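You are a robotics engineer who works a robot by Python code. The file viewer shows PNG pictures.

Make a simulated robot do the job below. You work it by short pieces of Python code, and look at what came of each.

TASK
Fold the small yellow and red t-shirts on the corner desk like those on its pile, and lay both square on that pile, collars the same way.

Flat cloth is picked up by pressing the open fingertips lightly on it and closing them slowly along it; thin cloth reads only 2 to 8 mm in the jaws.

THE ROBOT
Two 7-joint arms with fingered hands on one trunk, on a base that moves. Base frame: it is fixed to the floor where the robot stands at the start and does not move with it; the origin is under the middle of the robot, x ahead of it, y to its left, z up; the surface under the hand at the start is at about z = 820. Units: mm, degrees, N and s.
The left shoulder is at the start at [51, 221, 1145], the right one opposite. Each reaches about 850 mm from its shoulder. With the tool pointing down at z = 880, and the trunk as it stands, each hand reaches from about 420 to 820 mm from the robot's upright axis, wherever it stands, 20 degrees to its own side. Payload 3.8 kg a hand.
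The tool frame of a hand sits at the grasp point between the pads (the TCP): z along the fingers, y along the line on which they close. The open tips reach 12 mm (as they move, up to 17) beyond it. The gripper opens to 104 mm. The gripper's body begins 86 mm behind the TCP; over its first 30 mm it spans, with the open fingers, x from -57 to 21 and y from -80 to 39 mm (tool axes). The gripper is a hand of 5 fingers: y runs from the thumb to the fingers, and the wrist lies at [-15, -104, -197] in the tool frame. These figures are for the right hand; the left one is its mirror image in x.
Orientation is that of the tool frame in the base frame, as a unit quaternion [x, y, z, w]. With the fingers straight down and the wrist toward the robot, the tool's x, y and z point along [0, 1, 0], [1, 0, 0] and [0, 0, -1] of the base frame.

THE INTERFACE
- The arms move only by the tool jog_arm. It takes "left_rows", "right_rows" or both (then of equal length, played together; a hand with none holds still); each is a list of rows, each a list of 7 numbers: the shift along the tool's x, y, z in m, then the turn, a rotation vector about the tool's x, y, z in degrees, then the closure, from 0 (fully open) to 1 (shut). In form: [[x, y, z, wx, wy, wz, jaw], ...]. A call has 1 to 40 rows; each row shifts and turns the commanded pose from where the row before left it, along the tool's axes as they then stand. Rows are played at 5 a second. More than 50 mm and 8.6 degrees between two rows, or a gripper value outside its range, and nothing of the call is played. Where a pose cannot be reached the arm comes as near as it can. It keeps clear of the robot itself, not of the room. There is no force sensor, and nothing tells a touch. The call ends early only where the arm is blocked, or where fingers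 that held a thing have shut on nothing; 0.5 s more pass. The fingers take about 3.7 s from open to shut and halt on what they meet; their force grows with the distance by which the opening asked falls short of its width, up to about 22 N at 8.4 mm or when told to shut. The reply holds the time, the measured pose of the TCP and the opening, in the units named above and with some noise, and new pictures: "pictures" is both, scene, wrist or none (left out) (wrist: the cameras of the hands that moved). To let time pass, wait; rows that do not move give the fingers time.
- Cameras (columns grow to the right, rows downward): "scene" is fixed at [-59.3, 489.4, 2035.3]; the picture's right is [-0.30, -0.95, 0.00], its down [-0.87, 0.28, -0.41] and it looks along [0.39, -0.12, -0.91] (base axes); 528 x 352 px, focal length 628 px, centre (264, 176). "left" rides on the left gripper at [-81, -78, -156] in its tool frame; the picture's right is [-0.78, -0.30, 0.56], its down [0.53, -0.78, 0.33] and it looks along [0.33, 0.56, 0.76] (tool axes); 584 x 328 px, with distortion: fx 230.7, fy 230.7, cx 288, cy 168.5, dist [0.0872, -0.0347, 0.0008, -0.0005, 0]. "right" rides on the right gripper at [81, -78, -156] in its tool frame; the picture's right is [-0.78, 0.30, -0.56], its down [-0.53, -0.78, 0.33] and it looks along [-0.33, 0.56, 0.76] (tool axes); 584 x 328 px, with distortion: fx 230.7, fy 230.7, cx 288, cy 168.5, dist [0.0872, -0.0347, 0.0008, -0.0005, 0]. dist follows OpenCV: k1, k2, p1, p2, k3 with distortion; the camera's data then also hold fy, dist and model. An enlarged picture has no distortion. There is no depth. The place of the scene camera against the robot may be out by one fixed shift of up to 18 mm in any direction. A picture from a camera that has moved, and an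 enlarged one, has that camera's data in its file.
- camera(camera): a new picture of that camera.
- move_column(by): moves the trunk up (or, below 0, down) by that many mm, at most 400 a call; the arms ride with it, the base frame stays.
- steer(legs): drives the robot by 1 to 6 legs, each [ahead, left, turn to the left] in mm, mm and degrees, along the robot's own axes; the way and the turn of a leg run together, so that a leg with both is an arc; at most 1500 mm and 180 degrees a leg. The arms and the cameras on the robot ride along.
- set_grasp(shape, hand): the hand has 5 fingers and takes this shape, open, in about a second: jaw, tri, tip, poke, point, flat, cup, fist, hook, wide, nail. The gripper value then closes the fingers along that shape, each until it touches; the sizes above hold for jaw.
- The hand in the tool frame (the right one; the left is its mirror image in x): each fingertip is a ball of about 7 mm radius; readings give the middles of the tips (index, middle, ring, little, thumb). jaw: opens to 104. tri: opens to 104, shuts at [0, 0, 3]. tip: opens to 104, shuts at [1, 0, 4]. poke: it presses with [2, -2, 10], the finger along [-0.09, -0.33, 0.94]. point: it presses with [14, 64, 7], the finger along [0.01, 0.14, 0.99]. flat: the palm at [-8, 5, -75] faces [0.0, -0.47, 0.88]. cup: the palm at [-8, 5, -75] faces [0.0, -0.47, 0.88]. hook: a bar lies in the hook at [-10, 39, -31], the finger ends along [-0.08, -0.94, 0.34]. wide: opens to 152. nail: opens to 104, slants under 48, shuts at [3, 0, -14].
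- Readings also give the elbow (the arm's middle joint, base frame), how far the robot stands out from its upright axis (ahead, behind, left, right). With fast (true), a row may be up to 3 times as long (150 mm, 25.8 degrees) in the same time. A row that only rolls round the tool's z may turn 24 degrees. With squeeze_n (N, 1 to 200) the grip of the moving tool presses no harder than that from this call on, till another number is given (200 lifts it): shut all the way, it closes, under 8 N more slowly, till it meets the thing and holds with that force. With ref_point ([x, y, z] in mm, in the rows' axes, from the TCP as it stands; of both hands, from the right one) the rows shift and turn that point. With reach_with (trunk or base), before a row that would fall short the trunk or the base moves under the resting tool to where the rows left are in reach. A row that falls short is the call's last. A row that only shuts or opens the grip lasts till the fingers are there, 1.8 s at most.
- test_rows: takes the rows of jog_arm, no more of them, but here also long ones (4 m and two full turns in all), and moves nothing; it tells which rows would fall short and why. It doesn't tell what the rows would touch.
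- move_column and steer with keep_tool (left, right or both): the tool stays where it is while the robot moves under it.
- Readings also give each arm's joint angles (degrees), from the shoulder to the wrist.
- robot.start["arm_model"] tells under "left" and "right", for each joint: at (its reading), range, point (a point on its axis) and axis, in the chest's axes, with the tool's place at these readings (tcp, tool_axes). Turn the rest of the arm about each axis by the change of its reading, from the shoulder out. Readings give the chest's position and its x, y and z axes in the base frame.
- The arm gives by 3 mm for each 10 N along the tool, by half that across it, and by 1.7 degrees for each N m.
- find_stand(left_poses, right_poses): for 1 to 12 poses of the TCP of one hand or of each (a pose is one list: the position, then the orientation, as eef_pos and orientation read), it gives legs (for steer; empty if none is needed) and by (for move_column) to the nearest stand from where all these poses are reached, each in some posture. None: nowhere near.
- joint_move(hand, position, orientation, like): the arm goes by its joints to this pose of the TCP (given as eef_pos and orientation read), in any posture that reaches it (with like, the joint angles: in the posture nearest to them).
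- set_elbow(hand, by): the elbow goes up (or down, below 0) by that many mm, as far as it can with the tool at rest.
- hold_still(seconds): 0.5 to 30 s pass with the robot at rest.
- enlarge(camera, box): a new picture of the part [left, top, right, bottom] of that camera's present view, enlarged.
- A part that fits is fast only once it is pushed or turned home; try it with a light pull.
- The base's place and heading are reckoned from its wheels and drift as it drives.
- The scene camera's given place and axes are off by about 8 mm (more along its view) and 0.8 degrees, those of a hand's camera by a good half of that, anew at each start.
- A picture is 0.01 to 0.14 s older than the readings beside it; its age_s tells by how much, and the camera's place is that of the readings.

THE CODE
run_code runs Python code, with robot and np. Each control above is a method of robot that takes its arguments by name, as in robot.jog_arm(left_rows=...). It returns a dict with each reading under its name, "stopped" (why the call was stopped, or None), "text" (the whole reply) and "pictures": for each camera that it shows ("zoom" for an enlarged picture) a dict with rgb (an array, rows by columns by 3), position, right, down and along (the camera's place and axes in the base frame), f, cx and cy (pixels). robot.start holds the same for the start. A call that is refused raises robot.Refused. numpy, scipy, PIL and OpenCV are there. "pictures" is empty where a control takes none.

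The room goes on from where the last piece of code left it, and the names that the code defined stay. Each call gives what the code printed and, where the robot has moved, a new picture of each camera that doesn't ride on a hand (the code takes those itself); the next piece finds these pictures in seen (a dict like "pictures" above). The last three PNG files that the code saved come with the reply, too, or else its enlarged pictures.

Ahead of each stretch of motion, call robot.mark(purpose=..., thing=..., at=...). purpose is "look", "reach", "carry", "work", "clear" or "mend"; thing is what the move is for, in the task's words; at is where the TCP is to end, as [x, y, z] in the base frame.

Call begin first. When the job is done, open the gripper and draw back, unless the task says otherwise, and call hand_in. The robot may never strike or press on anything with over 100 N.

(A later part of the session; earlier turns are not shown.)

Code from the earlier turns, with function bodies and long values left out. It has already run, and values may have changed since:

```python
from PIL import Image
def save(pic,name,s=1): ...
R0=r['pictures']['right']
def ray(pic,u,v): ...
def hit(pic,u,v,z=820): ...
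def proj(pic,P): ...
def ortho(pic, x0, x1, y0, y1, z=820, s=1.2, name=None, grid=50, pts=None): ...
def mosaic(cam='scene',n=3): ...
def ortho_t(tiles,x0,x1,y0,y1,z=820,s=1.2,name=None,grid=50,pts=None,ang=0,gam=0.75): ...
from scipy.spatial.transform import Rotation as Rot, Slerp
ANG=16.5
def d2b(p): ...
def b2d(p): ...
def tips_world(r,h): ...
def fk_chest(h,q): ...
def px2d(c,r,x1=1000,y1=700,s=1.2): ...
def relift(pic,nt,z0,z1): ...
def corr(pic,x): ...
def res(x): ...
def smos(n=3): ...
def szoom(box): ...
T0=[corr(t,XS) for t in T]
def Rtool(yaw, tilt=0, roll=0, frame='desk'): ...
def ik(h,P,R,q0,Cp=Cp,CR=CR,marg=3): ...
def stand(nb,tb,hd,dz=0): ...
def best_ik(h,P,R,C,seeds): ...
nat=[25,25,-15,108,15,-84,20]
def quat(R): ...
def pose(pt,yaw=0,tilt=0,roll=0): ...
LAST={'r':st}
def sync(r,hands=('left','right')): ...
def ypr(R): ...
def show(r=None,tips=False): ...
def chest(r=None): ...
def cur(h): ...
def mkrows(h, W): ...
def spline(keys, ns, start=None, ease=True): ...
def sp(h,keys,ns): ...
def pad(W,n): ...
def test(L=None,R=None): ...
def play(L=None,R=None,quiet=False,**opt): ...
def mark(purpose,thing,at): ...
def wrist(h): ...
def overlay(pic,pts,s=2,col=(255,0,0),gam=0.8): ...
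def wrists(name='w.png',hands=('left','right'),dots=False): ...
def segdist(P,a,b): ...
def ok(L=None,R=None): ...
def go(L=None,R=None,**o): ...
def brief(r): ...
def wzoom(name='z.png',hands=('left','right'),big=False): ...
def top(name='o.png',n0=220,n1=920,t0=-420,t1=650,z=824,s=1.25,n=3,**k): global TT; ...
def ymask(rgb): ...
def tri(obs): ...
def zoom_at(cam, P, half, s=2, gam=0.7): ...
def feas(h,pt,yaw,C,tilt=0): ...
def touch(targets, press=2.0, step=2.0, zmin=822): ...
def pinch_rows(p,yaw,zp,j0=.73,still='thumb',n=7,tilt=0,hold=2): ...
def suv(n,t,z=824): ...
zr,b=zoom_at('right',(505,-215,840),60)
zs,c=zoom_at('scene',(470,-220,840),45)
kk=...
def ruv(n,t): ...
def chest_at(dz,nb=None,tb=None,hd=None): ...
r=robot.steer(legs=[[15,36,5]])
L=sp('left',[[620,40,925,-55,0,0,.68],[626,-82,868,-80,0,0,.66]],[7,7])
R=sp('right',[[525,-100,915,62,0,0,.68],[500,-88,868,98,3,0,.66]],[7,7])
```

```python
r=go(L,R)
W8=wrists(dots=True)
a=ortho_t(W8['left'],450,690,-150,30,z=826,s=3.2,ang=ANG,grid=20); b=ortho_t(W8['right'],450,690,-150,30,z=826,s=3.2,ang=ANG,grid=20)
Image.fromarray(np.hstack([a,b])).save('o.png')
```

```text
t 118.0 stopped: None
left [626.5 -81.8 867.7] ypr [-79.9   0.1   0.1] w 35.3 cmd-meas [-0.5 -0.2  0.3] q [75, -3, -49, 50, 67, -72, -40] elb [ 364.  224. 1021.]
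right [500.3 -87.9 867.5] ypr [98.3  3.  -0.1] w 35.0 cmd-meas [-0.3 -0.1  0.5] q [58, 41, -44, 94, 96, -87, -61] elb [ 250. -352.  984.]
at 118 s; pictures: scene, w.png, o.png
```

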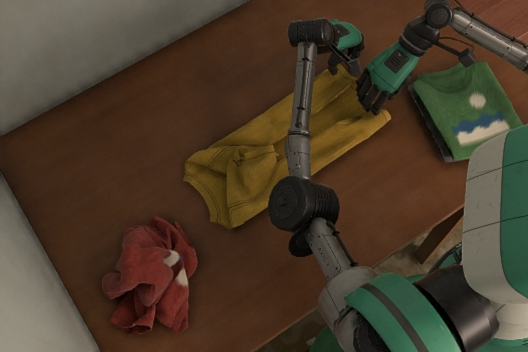

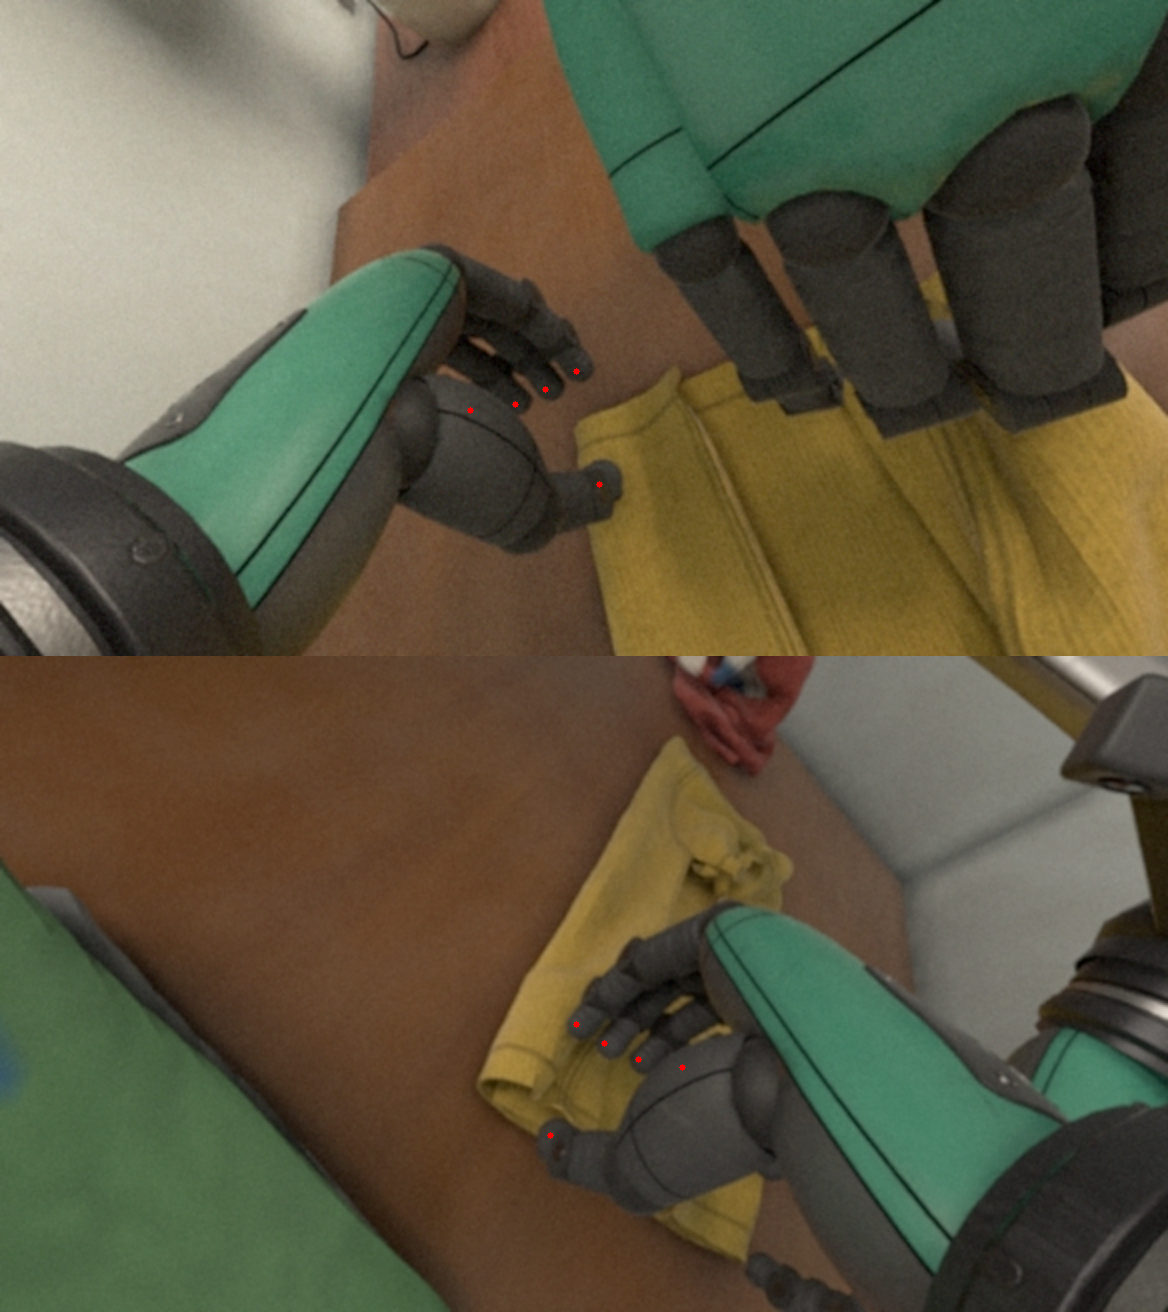

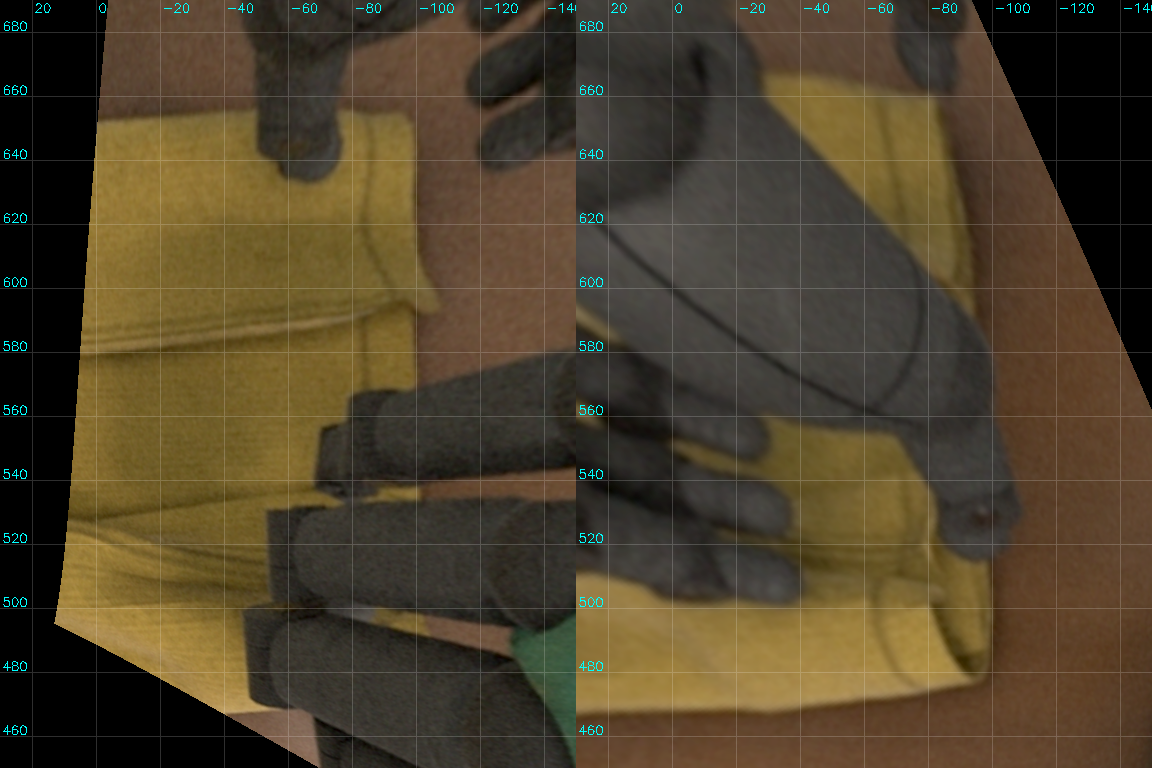

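```python
wl=[630,-85,830,-82,-3,0,.69]; wr=[497,-80,828.8,96,6,0,.69]
mark('reach','yellow t-shirt hem',wl)
r=go(sp('left',[[630,-85,848,-82,-3,0,.69],wl],[2,3]),sp('right',[[497,-80,850,96,6,0,.69],wr],[2,3]),quiet=True); brief(r)
wzoom('z0.png')
mark('work','yellow t-shirt hem',(628,-60,860))
L=pinch_rows((630,-85),-82,830,.69,'thumb',tilt=-3,n=8); R=pinch_rows((497,-80),96,828.8,.69,'fingers',tilt=6,n=8)
r=go(L,R,quiet=True); brief(r)
r=go(sp('left',[[627,-57,866,-83,0,0,1]],[3]),sp('right',[[495,-57,864,96,3,0,1]],[3]),quiet=True); brief(r); wzoom('z1.png',big=True);
```

```text
left cmd z 830.0 meas [630.5 -85.  833.3] w 31.4 tip z [827.5 828.5 832.3 831.3] local [ 23.7   4.6  24.2   3.6 -24.8   3.3] [-81.8  -2.9   0.2]
   right cmd z 828.8 meas [497.5 -79.9 831.6] w 32.8 tip z [830.1 829.7 834.3 826.1] local [ 23.3   3.9  23.3   4.3 -23.3   3.1] [96.1  5.8 -0. ]
   left cmd z 830.0 meas [626.8 -65.2 831.9] w 7.3 tip z [827.3 828.4 831.4 833.4] local [13.3  3.9 10.7  2.9 -0.5 -1.5] [-81.9  -2.9  -0.1]
   right cmd z 828.8 meas [495.8 -65.3 830.8] w 7.6 tip z [827.9 829.3 830.  831.4] local [12.3  4.2  8.6  2.4 -1.5 -0.8] [96.   6.1 -0. ]
   left cmd z 866.0 meas [626.9 -56.4 866.3] w 4.8 tip z [860.6 862.5 866.6 867.8] local [13.3  5.7 10.3  3.9 -0.5 -1.5] [-83.1   0.2   0.2]
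   right cmd z 864.0 meas [495.1 -55.9 863.6] w 7.0 tip z [859.7 861.7 864.6 864.2] local [12.7  4.6  8.6  2.4 -2.3 -0.7] [96.  3. -0.]
at 124 s; pictures: scene, z0.png, z1.png
```

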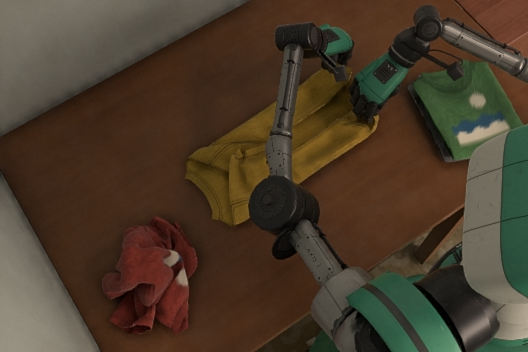

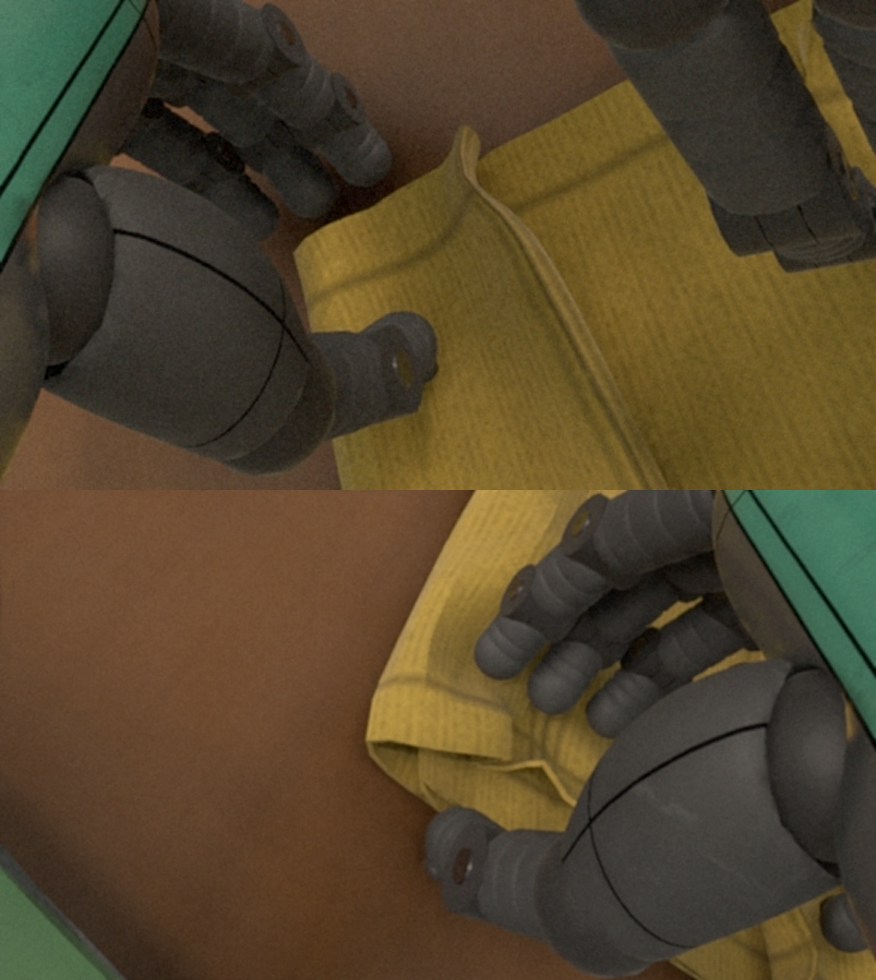

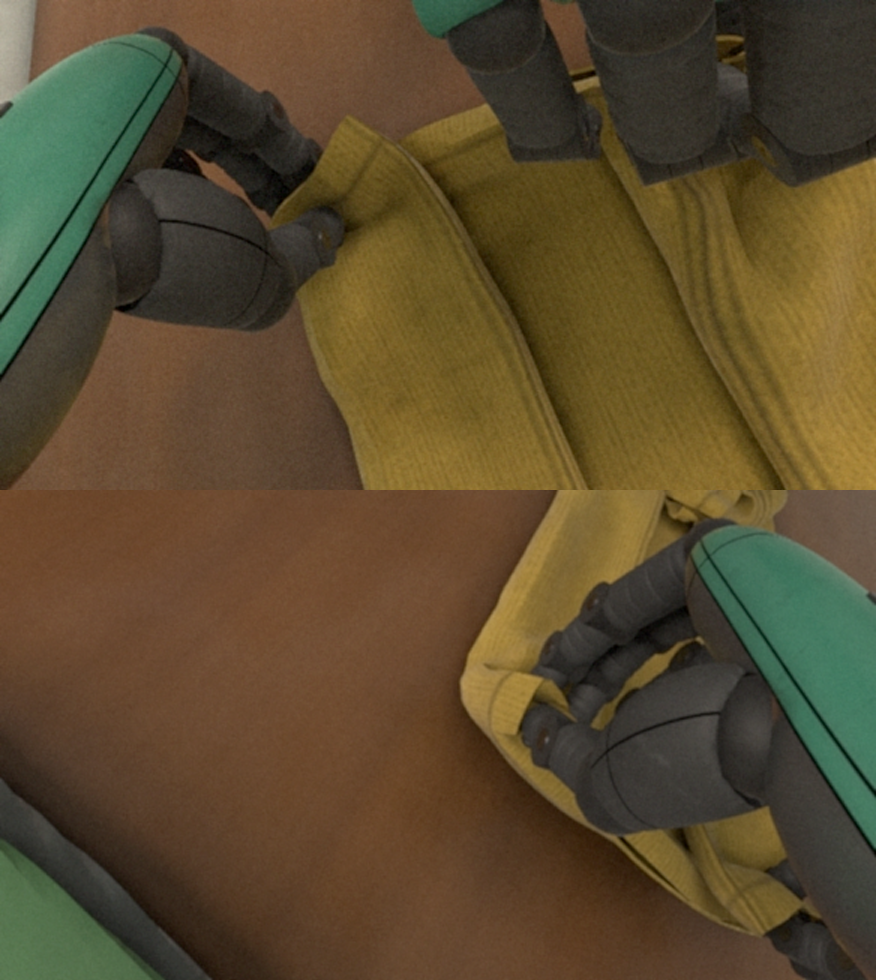

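```python
mark('work','yellow t-shirt hem',(613,275,864))
L=sp('left',[[624,10,940,-86,3,0,1],[619,110,988,-90,8,0,1],[615,205,945,-94,15,0,1],[613,274,866,-97,20,0,1]],[4,5,5,6])
R=sp('right',[[493,10,938,94,0,0,1],[489,110,986,90,-4,0,1],[485,205,943,85,-8,0,1],[483,274,864,80,-10,0,1]],[4,5,5,6])
r=go(L,R)
top(n0=380,n1=740,t0=0,t1=450,s=2.4);
wrists();
```

```text
t 128.0 stopped: None
left [612.8 274.7 865.7] ypr [-97.   20.    0.2] w 4.5 cmd-meas [ 0.2 -0.7  0.3] q [68, 39, -42, 50, 112, -95, -90] elb [ 318.  429. 1016.]
right [482.2 275.3 864.3] ypr [80.2 -9.9  0.1] w 3.9 cmd-meas [ 0.8 -1.3 -0.3] q [90, -11, -87, 63, 84, -64, -10] elb [ 351.  -96. 1080.]
at 128 s; pictures: scene, o.png, w.png
```

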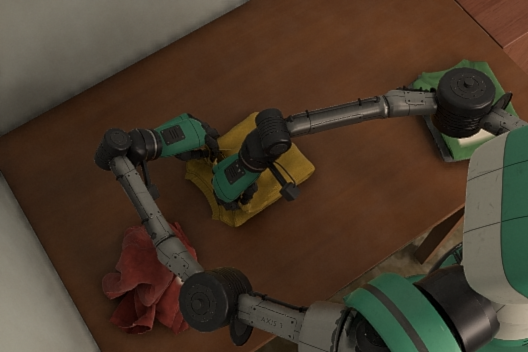

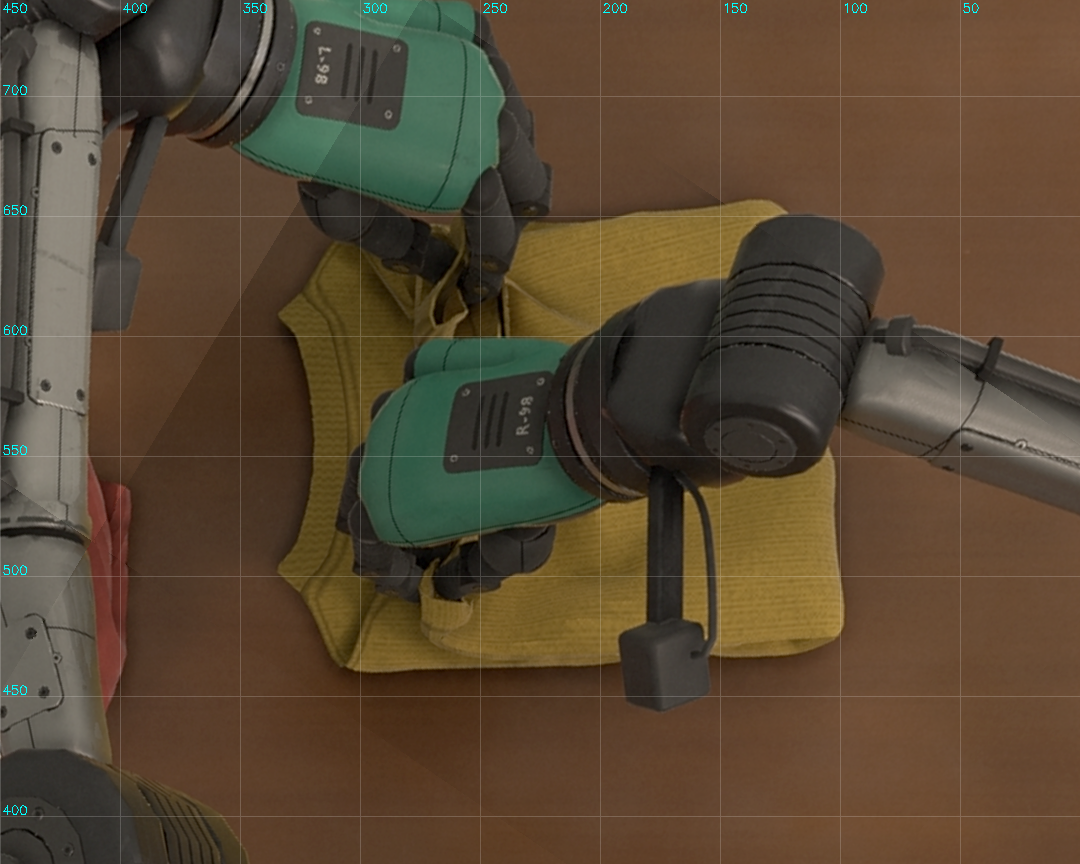

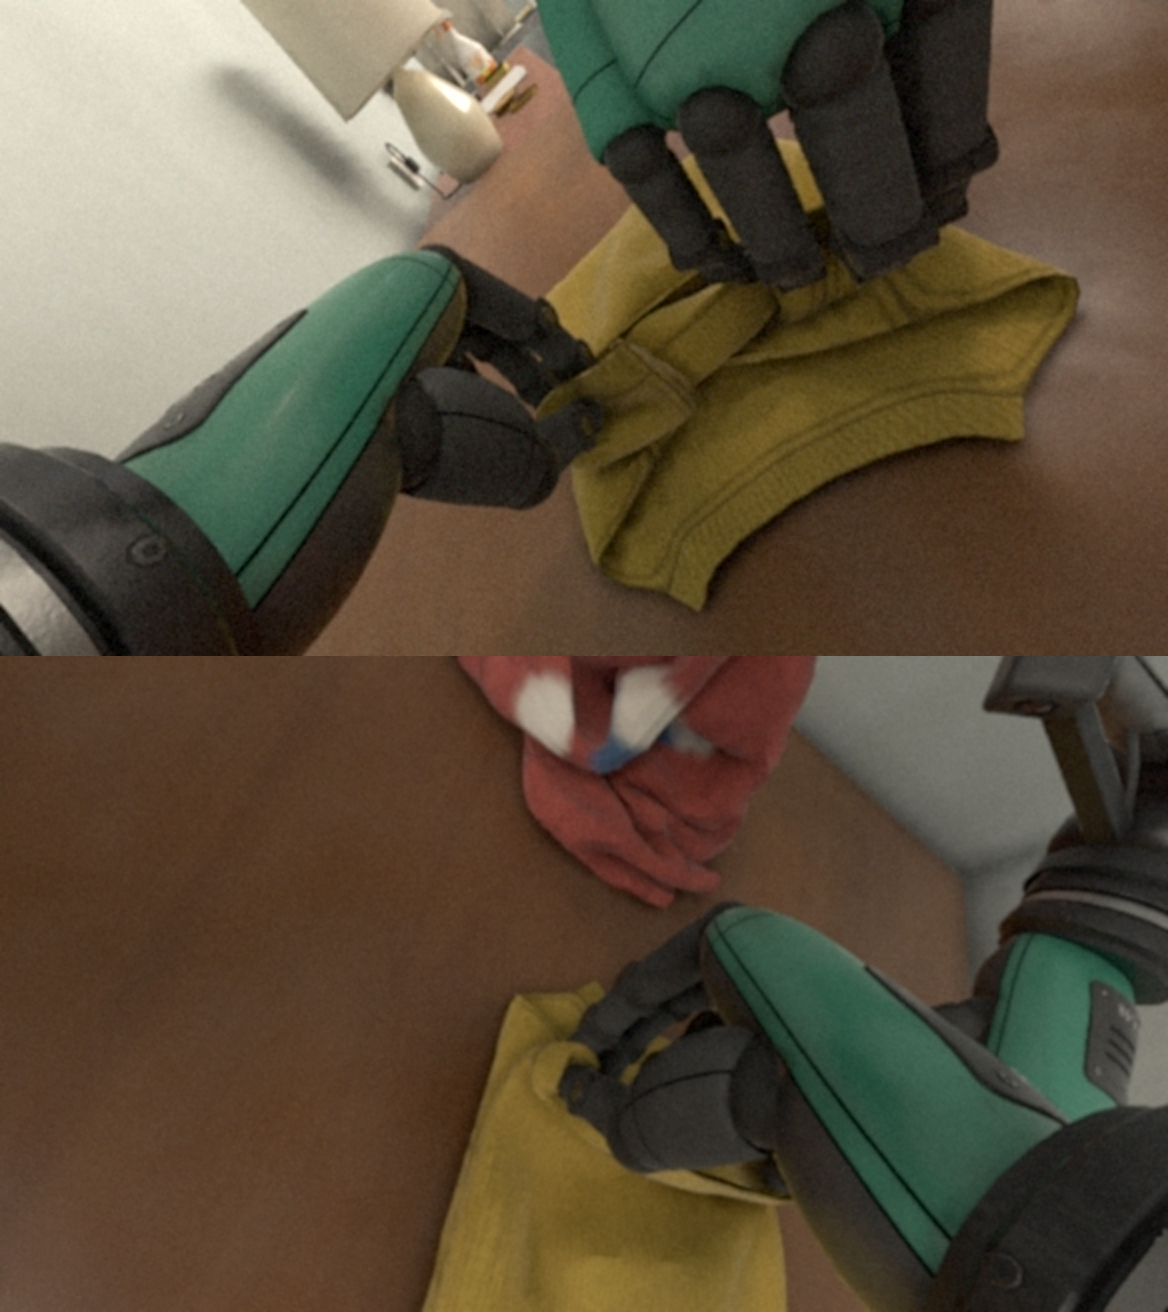

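```python
L=list(sp('left',[[613,286,858,-97,22,0,1]],[2])); R=list(sp('right',[[483,286,856,78,-10,0,1]],[2]))
L2=list(spline([[613,294,860,-97,22,0,.8],[613,330,862,-97,22,0,.76],[613,335,895,-92,14,0,.72]],[4,3,3],L[-1]))
R2=list(spline([[483,294,858,76,-10,0,.8],[483,328,860,72,-6,0,.76],[480,318,900,64,-2,0,.72]],[4,3,3],R[-1]))
print(ok(L+L2,R+R2))
```

```text
True
at 128 s; pictures: scene
```

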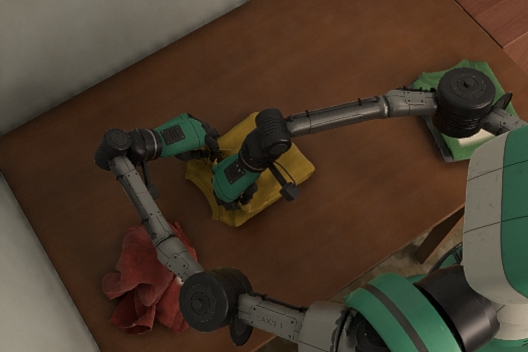

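```python
mark('work','yellow t-shirt hem',(613,286,858)); go(L,R,quiet=True)
mark('clear','yellow t-shirt hem',(622,130,905))
L3=list(spline([[618,240,925,-90,5,0,.62],[622,125,900,-90,0,0,.55]],[4,5],L2[-1]))
R2=list(spline([[483,294,858,76,-10,0,.8],[483,328,860,74,-6,0,.76],[483,320,895,76,-2,0,.72]],[4,3,3],R[-1]))
R3=list(spline([[490,230,925,84,2,0,.62],[495,122,900,90,4,0,.55]],[4,5],R2[-1]))
r=go(L2+L3,R2+R3)
top(n0=380,n1=740,t0=0,t1=450,s=2.4);
W9=wrists();
def kin(h,pt,yaw,tilt,C,seed):
    q,e=ik(h,d2b(pt),Rtool(yaw,tilt),seed,*C); el=b2d(C[0]+C[1]@fk_chest(h,q)[2][3]); return round(e),q.round(0).astype(int).tolist(),el.round(0).tolist()
for nb,tb,hd,dz in((-150,-150,-5,-20),(-150,-220,5,-20),(-150,-220,5,80)):
    C=chest_at(dz,nb,tb,hd); print(nb,tb,hd,dz)
    for pt,yaw,tl in(((480,-205,1090),-14,10),((316,-165,875),-14,28)): print('  L',kin('left',pt,yaw,tl,C,nat))
    for pt,yaw,tl in(((452,-322,1090),166,-10),((288,-282,875),166,-28)): print('  R',kin('right',pt,yaw,tl,C,[58,41,-44,94,110,-90,-100]))
```

```text
t 133.3 stopped: None
left [622.7 125.  899.7] ypr [-90.1   0.3   0.2] w 45.6 cmd-meas [-0.7  0.   0.3] q [76, 29, -54, 68, 93, -82, -56] elb [ 351.  382. 1035.]
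right [495.3 122.8 900.3] ypr [90.1  4.1 -0. ] w 45.9 cmd-meas [-0.3 -0.8 -0.3] q [86, 24, -79, 92, 98, -59, -32] elb [ 336. -274. 1065.]
-150 -150 -5 -20
  L (0, [75, -3, -28, 84, 12, -99, 24], [198.0, 11.0, 1028.0])
  L (0, [13, 17, -40, 134, -22, -71, 36], [-28.0, 130.0, 842.0])
  R (33, [128, -1, -144, 28, 161, -112, -152], [156.0, -378.0, 1245.0])
  R (0, [73, 33, -65, 107, 81, -107, -102], [113.0, -534.0, 1023.0])
-150 -220 5 -20
  L (0, [75, -6, -28, 81, 16, -95, 18], [166.0, -16.0, 1033.0])
  L (0, [13, 19, -36, 133, -9, -64, 27], [-78.0, 86.0, 845.0])
  R (16, [130, 6, -142, 34, 161, -112, -142], [189.0, -424.0, 1256.0])
  R (0, [71, 35, -64, 111, 81, -106, -91], [168.0, -562.0, 1017.0])
-150 -220 5 80
  L (0, [60, -4, -30, 80, 13, -83, 17], [119.0, -10.0, 1084.0])
  L (0, [1, 16, -34, 117, -14, -45, 28], [-132.0, 70.0, 943.0])
  R (9, [108, 0, -144, 17, 159, -112, -148], [188.0, -394.0, 1276.0])
  R (0, [61, 34, -71, 100, 72, -95, -99], [134.0, -556.0, 1093.0])
at 133 s; pictures: scene, o.png, w.png
```

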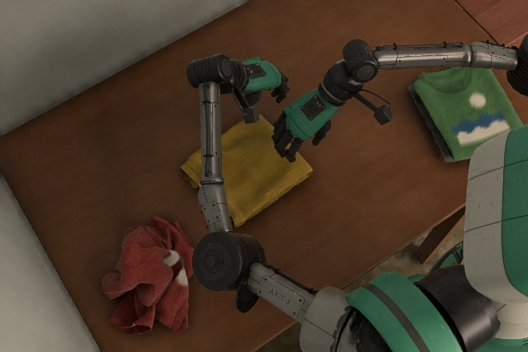

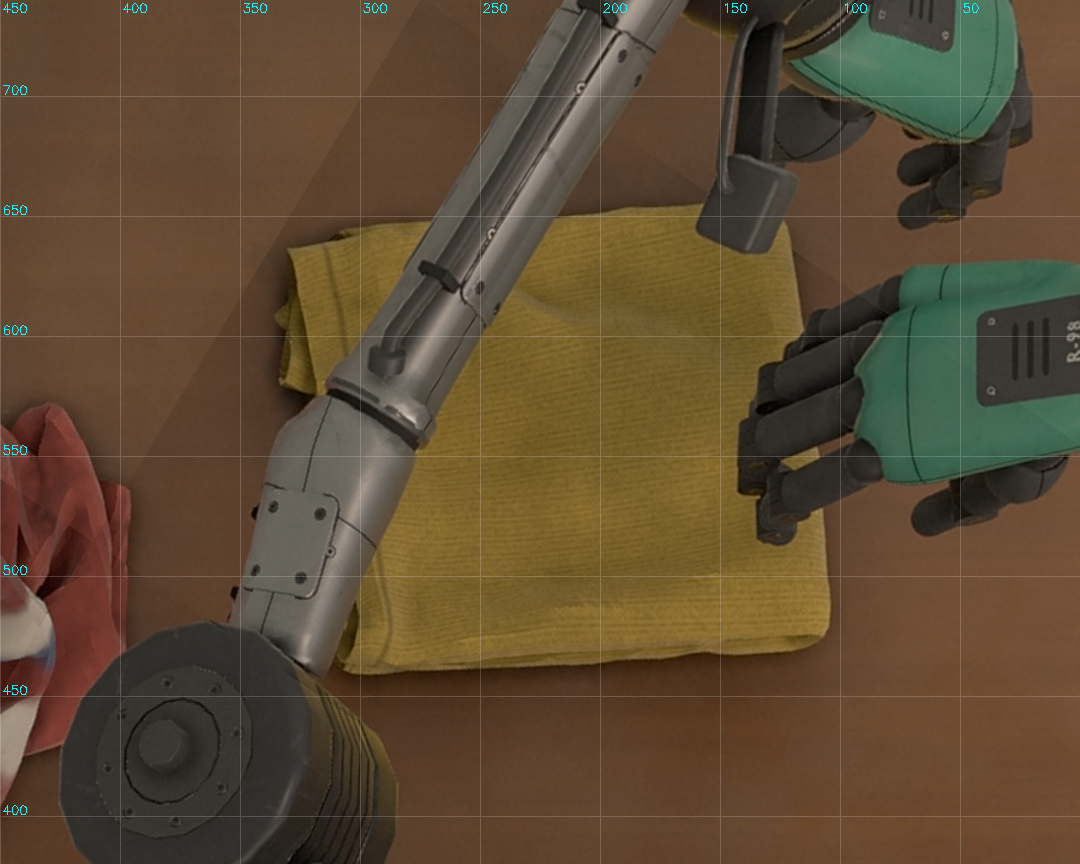

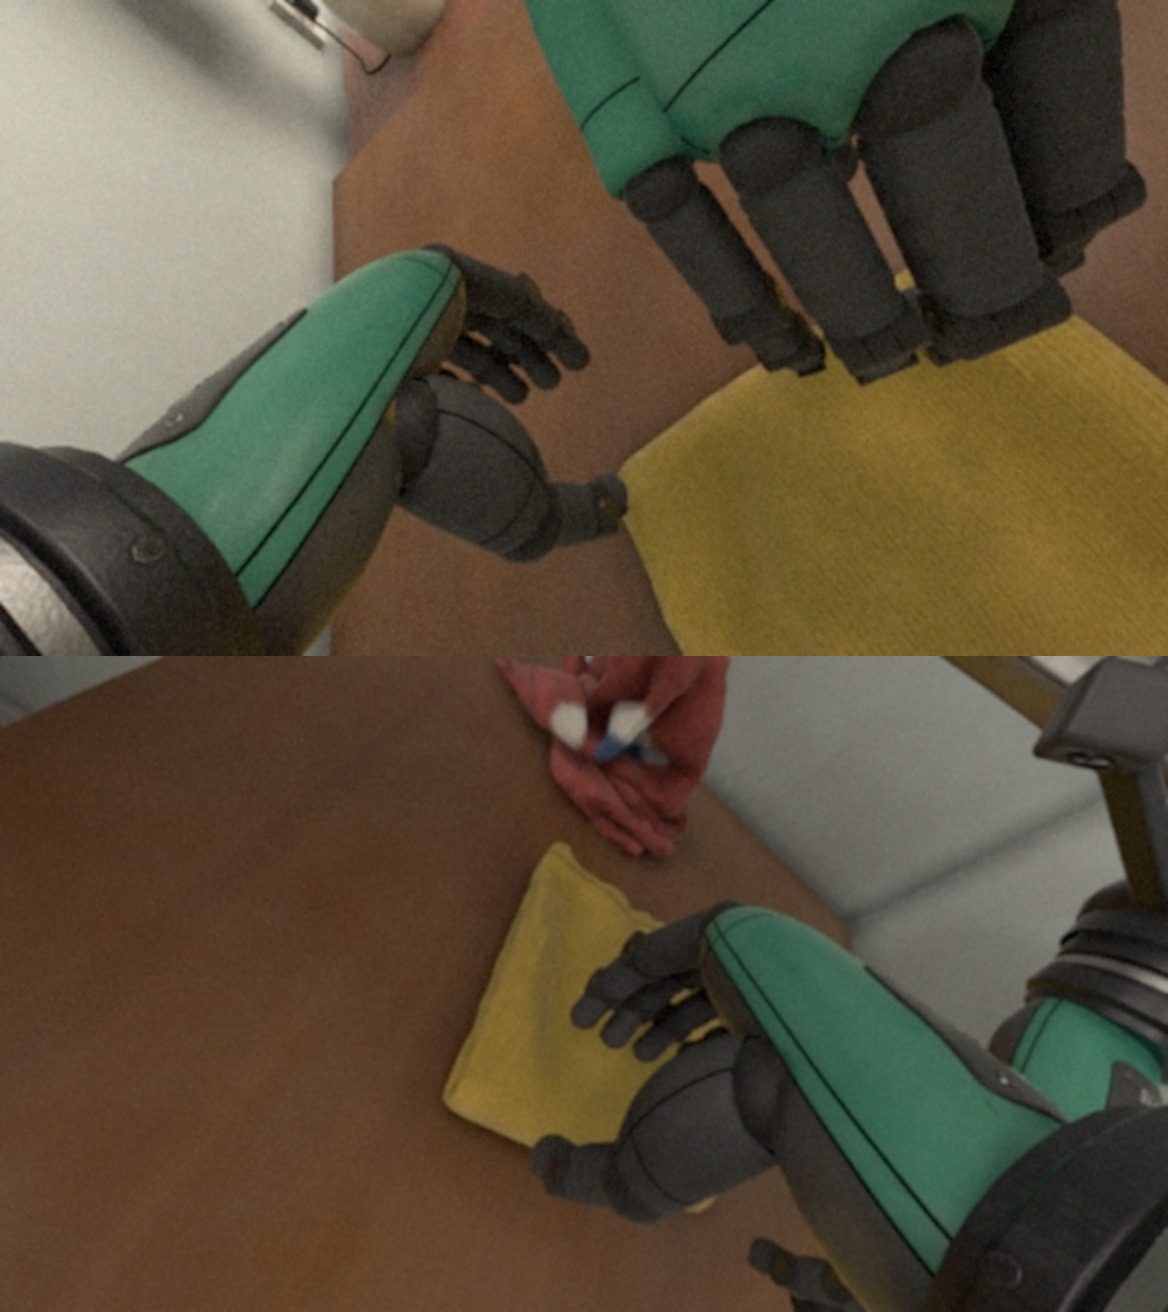

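```python
def pair(c,z,ang,sep,tl,tr):
    # c: middle of the two pinches, ang: direction the packet's front faces (left hand's yaw)
    lft=np.array([-np.sin(np.radians(ang)),np.cos(np.radians(ang))])
    return [*(np.array(c)+lft*sep/2),z,ang,tl,0,1],[*(np.array(c)-lft*sep/2),z,ang+180,tr,0,1]
KEY=[((560,135),835,-90,125,0,0),((545,120),980,-85,125,8,-10),((500,20),1085,-60,125,12,-25),((480,-150),1092,-30,125,15,-38),((495,-268),1085,-13.5,125,15,-40),((420,-250),1000,-13.5,125,15,-35),((318,-226),878,-13.5,125,15,-25)]
for dz in(-20,80,150):
    C=chest_at(dz); ql_=LAST['r']['left_joint angles']; qr_=LAST['r']['right_joint angles']; print(dz)
    for k in KEY:
        l,r_=pair(*k); a=kin('left',l[:3],l[3],l[4],C,ql_); b=kin('right',r_[:3],r_[3],r_[4],C,qr_); ql_,qr_=a[1],b[1]; print('  ',a,b)
```

```text
-20
   (0, [71, 29, -56, 66, 92, -77, -61], [342.0, 384.0, 1012.0]) (0, [83, 20, -84, 87, 93, -56, -33], [340.0, -250.0, 1046.0])
   (0, [77, 35, -49, 78, 98, -81, -46], [343.0, 412.0, 1049.0]) (0, [99, 17, -79, 88, 102, -77, -28], [354.0, -239.0, 1130.0])
   (0, [82, 35, -47, 103, 79, -76, 3], [348.0, 412.0, 1071.0]) (0, [110, 27, -73, 96, 112, -103, -48], [330.0, -288.0, 1185.0])
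   (0, [91, 9, -61, 104, 43, -91, 53], [386.0, 283.0, 1099.0]) (0, [114, 58, -75, 112, 108, -112, -95], [231.0, -404.0, 1180.0])
   (0, [102, -16, -72, 76, 37, -94, 71], [360.0, 157.0, 1150.0]) (0, [115, 71, -79, 103, 100, -112, -135], [172.0, -437.0, 1164.0])
   (0, [94, -12, -81, 95, 33, -101, 85], [368.0, 175.0, 1103.0]) (0, [110, 85, -83, 123, 102, -105, -130], [110.0, -455.0, 1139.0])
   (0, [83, -13, -98, 108, 24, -107, 103], [354.0, 169.0, 1045.0]) (0, [99, 98, -95, 140, 96, -94, -128], [44.0, -457.0, 1122.0])
80
   (0, [64, 17, -58, 40, 92, -71, -79], [327.0, 327.0, 1098.0]) (0, [69, 13, -88, 70, 95, -50, -47], [308.0, -216.0, 1107.0])
   (0, [66, 31, -52, 68, 96, -74, -58], [315.0, 395.0, 1119.0]) (0, [86, 16, -86, 83, 97, -68, -35], [329.0, -232.0, 1191.0])
   (0, [64, 35, -48, 102, 72, -68, -4], [305.0, 414.0, 1119.0]) (0, [98, 30, -82, 98, 105, -92, -53], [306.0, -297.0, 1251.0])
   (0, [67, 9, -60, 104, 26, -85, 46], [336.0, 283.0, 1107.0]) (0, [100, 60, -82, 115, 97, -100, -98], [204.0, -410.0, 1249.0])
   (0, [80, -15, -73, 75, 21, -89, 69], [331.0, 161.0, 1169.0]) (0, [99, 73, -83, 105, 92, -98, -137], [145.0, -439.0, 1241.0])
   (0, [70, -10, -84, 91, 14, -94, 80], [324.0, 185.0, 1117.0]) (0, [92, 83, -89, 121, 91, -91, -132], [96.0, -453.0, 1226.0])
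   (0, [58, -8, -101, 98, 2, -97, 95], [292.0, 197.0, 1055.0]) (0, [80, 88, -101, 129, 83, -79, -128], [67.0, -456.0, 1214.0])
150
   (15, [63, 4, -51, 11, 89, -65, -97], [319.0, 260.0, 1177.0]) (0, [60, 5, -86, 51, 98, -48, -61], [281.0, -173.0, 1148.0])
   (0, [58, 24, -48, 56, 91, -73, -68], [299.0, 364.0, 1165.0]) (0, [77, 13, -88, 75, 94, -64, -41], [309.0, -216.0, 1228.0])
   (0, [49, 29, -42, 97, 64, -66, -13], [270.0, 392.0, 1139.0]) (0, [89, 29, -87, 96, 99, -86, -56], [292.0, -294.0, 1293.0])
   (0, [54, 9, -60, 101, 18, -77, 43], [294.0, 284.0, 1133.0]) (0, [92, 59, -89, 113, 90, -91, -99], [192.0, -407.0, 1303.0])
   (0, [62, -17, -68, 71, 5, -83, 63], [287.0, 154.0, 1175.0]) (0, [91, 71, -90, 103, 88, -88, -138], [137.0, -436.0, 1301.0])
   (0, [51, -10, -79, 84, -3, -86, 73], [266.0, 186.0, 1120.0]) (0, [84, 79, -96, 115, 85, -81, -132], [100.0, -447.0, 1287.0])
   (0, [38, -6, -95, 87, -15, -86, 87], [219.0, 212.0, 1068.0]) (0, [72, 79, -106, 119, 79, -69, -128], [91.0, -448.0, 1265.0])
at 133 s; pictures: none, as the robot has not moved
```

```python
mark('reach','folded yellow t-shirt',(622,135,835))
r=robot.move_column(by=100,keep_tool='both'); sync(r); show(r)
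W9=wrists()
a=ortho_t(W9['left'],450,690,60,240,z=832,s=3.2,ang=ANG,grid=20); b=ortho_t(W9['right'],450,690,60,240,z=830,s=3.2,ang=ANG,grid=20)
Image.fromarray(np.hstack([a,b])).save('o.png')
def pairpath(keys,ns,start):
    K=spline([[*k[0],*k[1:]] for k in keys],ns,[*start[0],*start[1:]])
    P=[pair(k[:2],*k[2:]) for k in K]; return [p_[0] for p_ in P],[p_[1] for p_ in P]
Lp,Rp=pairpath(KEY[1:],[4,5,6,4,3,4],KEY[0])
print(ok([cur('left')*.5+np.array(pair(*KEY[0])[0])*.5,pair(*KEY[0])[0]]+Lp,[cur('right')*.5+np.array(pair(*KEY[0])[1])*.5,pair(*KEY[0])[1]]+Rp))
```

```text
t 135.3 stopped: None
left [622.3 125.9 899. ] ypr [-90.1  -0.   -0.2] w 45.6 cmd-meas [0. 0. 0.] q [68, 20, -58, 48, 92, -75, -71] elb [ 328.  340. 1119.]
right [494.5 123.  899.4] ypr [90.2  4.   0.1] w 45.9 cmd-meas [0. 0. 0.] q [73, 19, -84, 78, 99, -52, -45] elb [ 303. -248. 1130.]
True
at 135 s; pictures: scene, w.png, o.png
```

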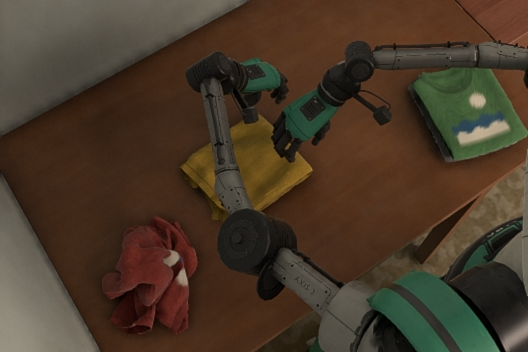

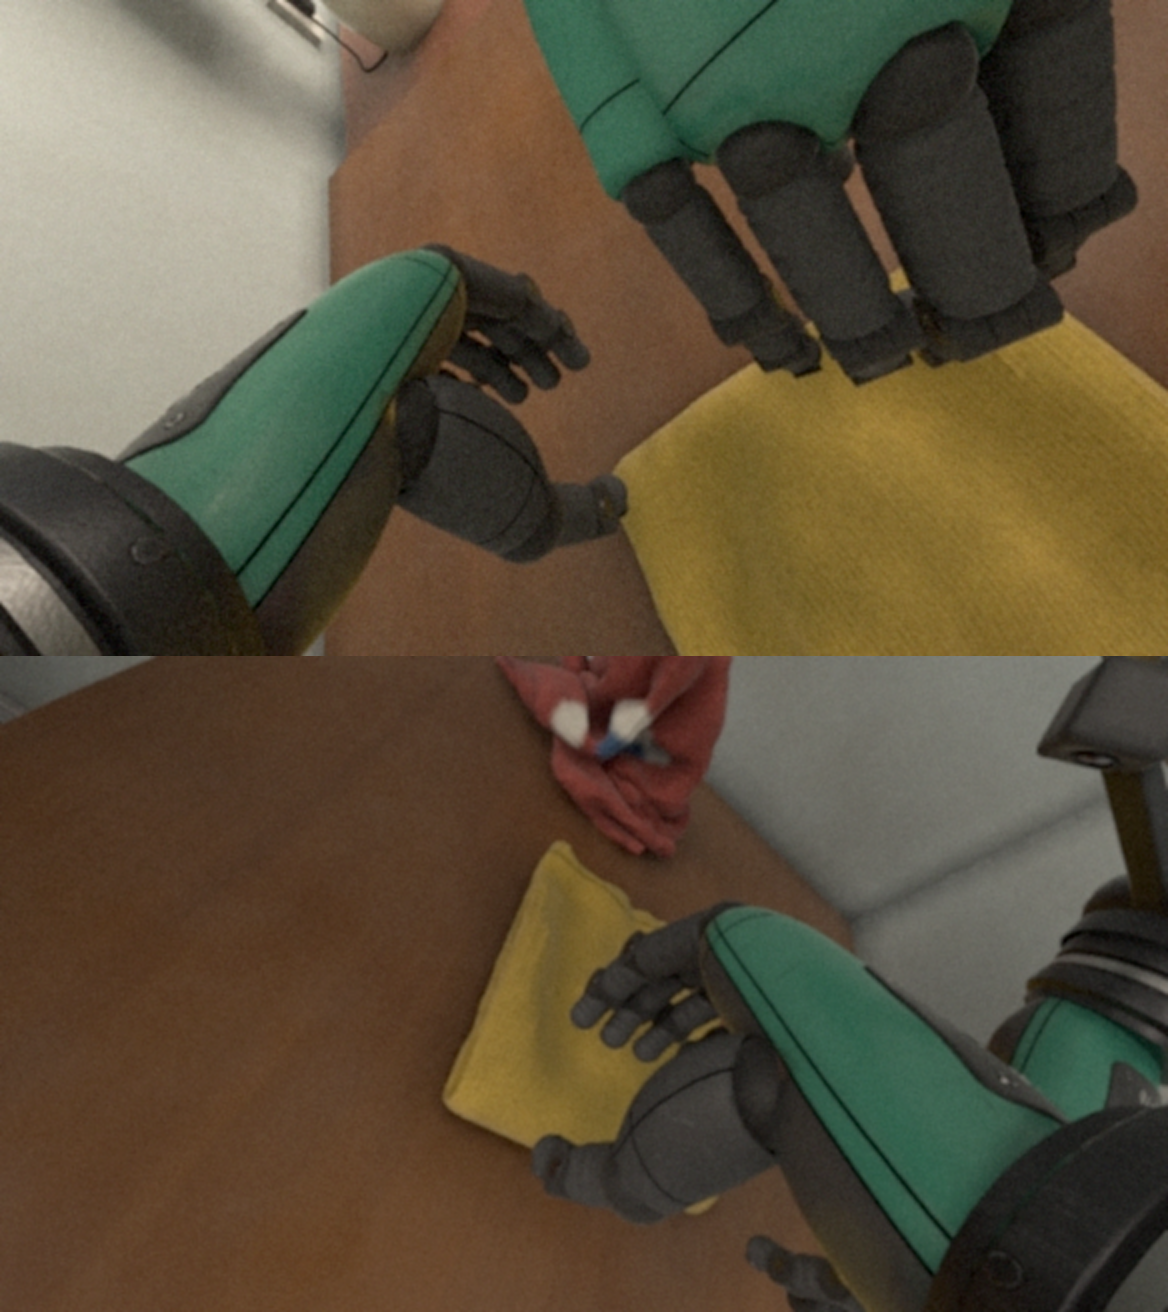

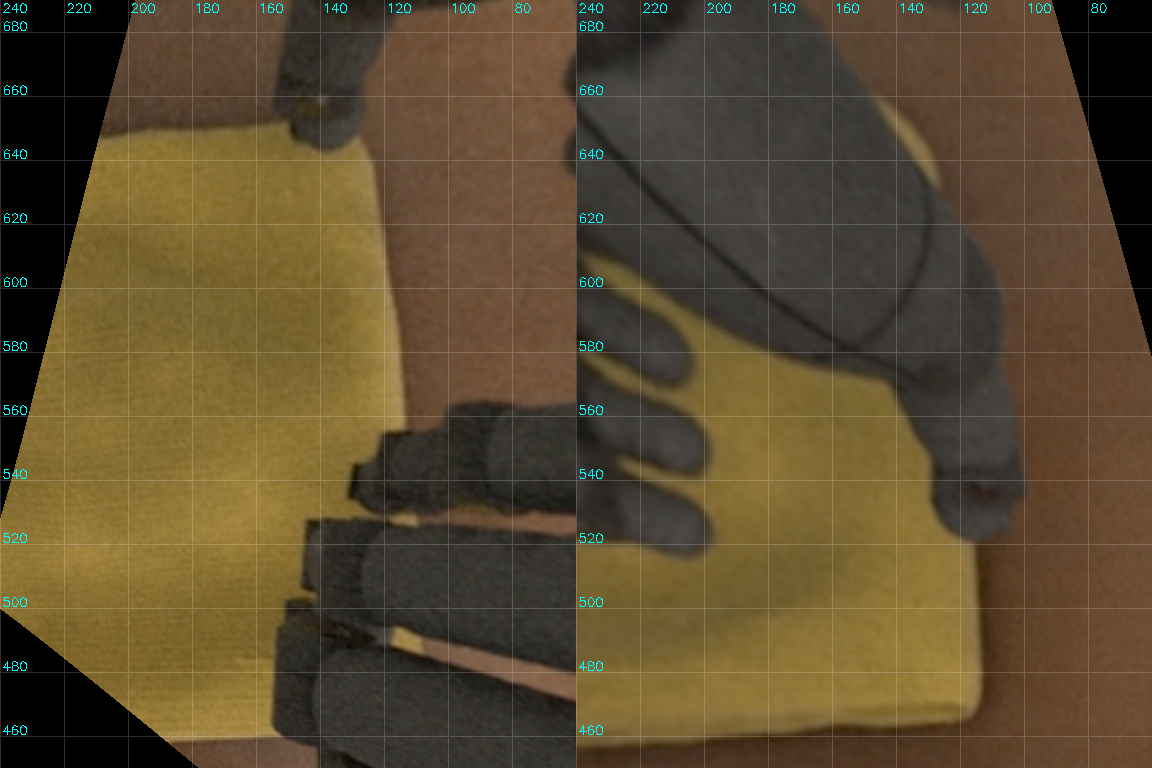

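```python
wl=[622,137,832,-90,-7,0,.62]; wr=[490,127,831,90,11,0,.69]
mark('reach','folded yellow t-shirt',wl)
r=go(sp('left',[[622,136,862,-90,-6,0,.62],wl],[3,4]),sp('right',[[490,126,862,90,10,0,.69],wr],[3,4]),quiet=True); brief(r)
wzoom('z0.png')
L=pinch_rows((622,137),-90,831.5,.62,'thumb',tilt=-7,n=9); R=pinch_rows((490,127),90,830.5,.69,'fingers',tilt=11,n=9)
r=go(L,R,quiet=True); brief(r)
mark('carry','folded yellow t-shirt',(620,160,890))
r=go(sp('left',[[621,158,890,-90,0,0,1]],[4]),sp('right',[[489,146,890,90,2,0,1]],[4]),quiet=True); brief(r); wzoom('z1.png',big=True);
```

```text
left cmd z 832.0 meas [621.9 135.9 834.3] w 40.3 tip z [826.6 827.3 830.6 834.9] local [ 27.    4.6  27.2   3.9 -27.5   2.6] [-90.1  -6.7   0. ]
   right cmd z 831.0 meas [490.5 126.7 833.5] w 32.8 tip z [834.3 834.  837.8 825.4] local [ 23.2   3.8  22.7   4.  -24.7   3.4] [89.9 11.1  0. ]
   left cmd z 831.5 meas [622.2 159.  834.6] w 10.1 tip z [829.3 829.4 833.2 835.4] local [14.   3.7 11.6  3.9 -4.3 -0.3] [-90.1  -6.6   0.2]
   right cmd z 830.5 meas [490.7 140.3 833.2] w 11.8 tip z [832.8 831.7 834.7 832.7] local [15.2  3.4 13.1  4.2 -5.1 -0.5] [89.9 11.2 -0.1]
   left cmd z 890.0 meas [621.2 157.8 891.5] w 5.0 tip z [886.7 886.2 891.1 890.3] local [14.4  4.8 11.2  5.4 -2.9  1.2] [-89.8   0.1   0.5]
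   right cmd z 890.0 meas [489.8 145.9 890.4] w 9.2 tip z [887.4 887.  889.9 888.7] local [13.9  3.5 12.2  3.9 -6.6  1.4] [89.9  2.3 -0.2]
at 142 s; pictures: scene, z0.png, z1.png
```

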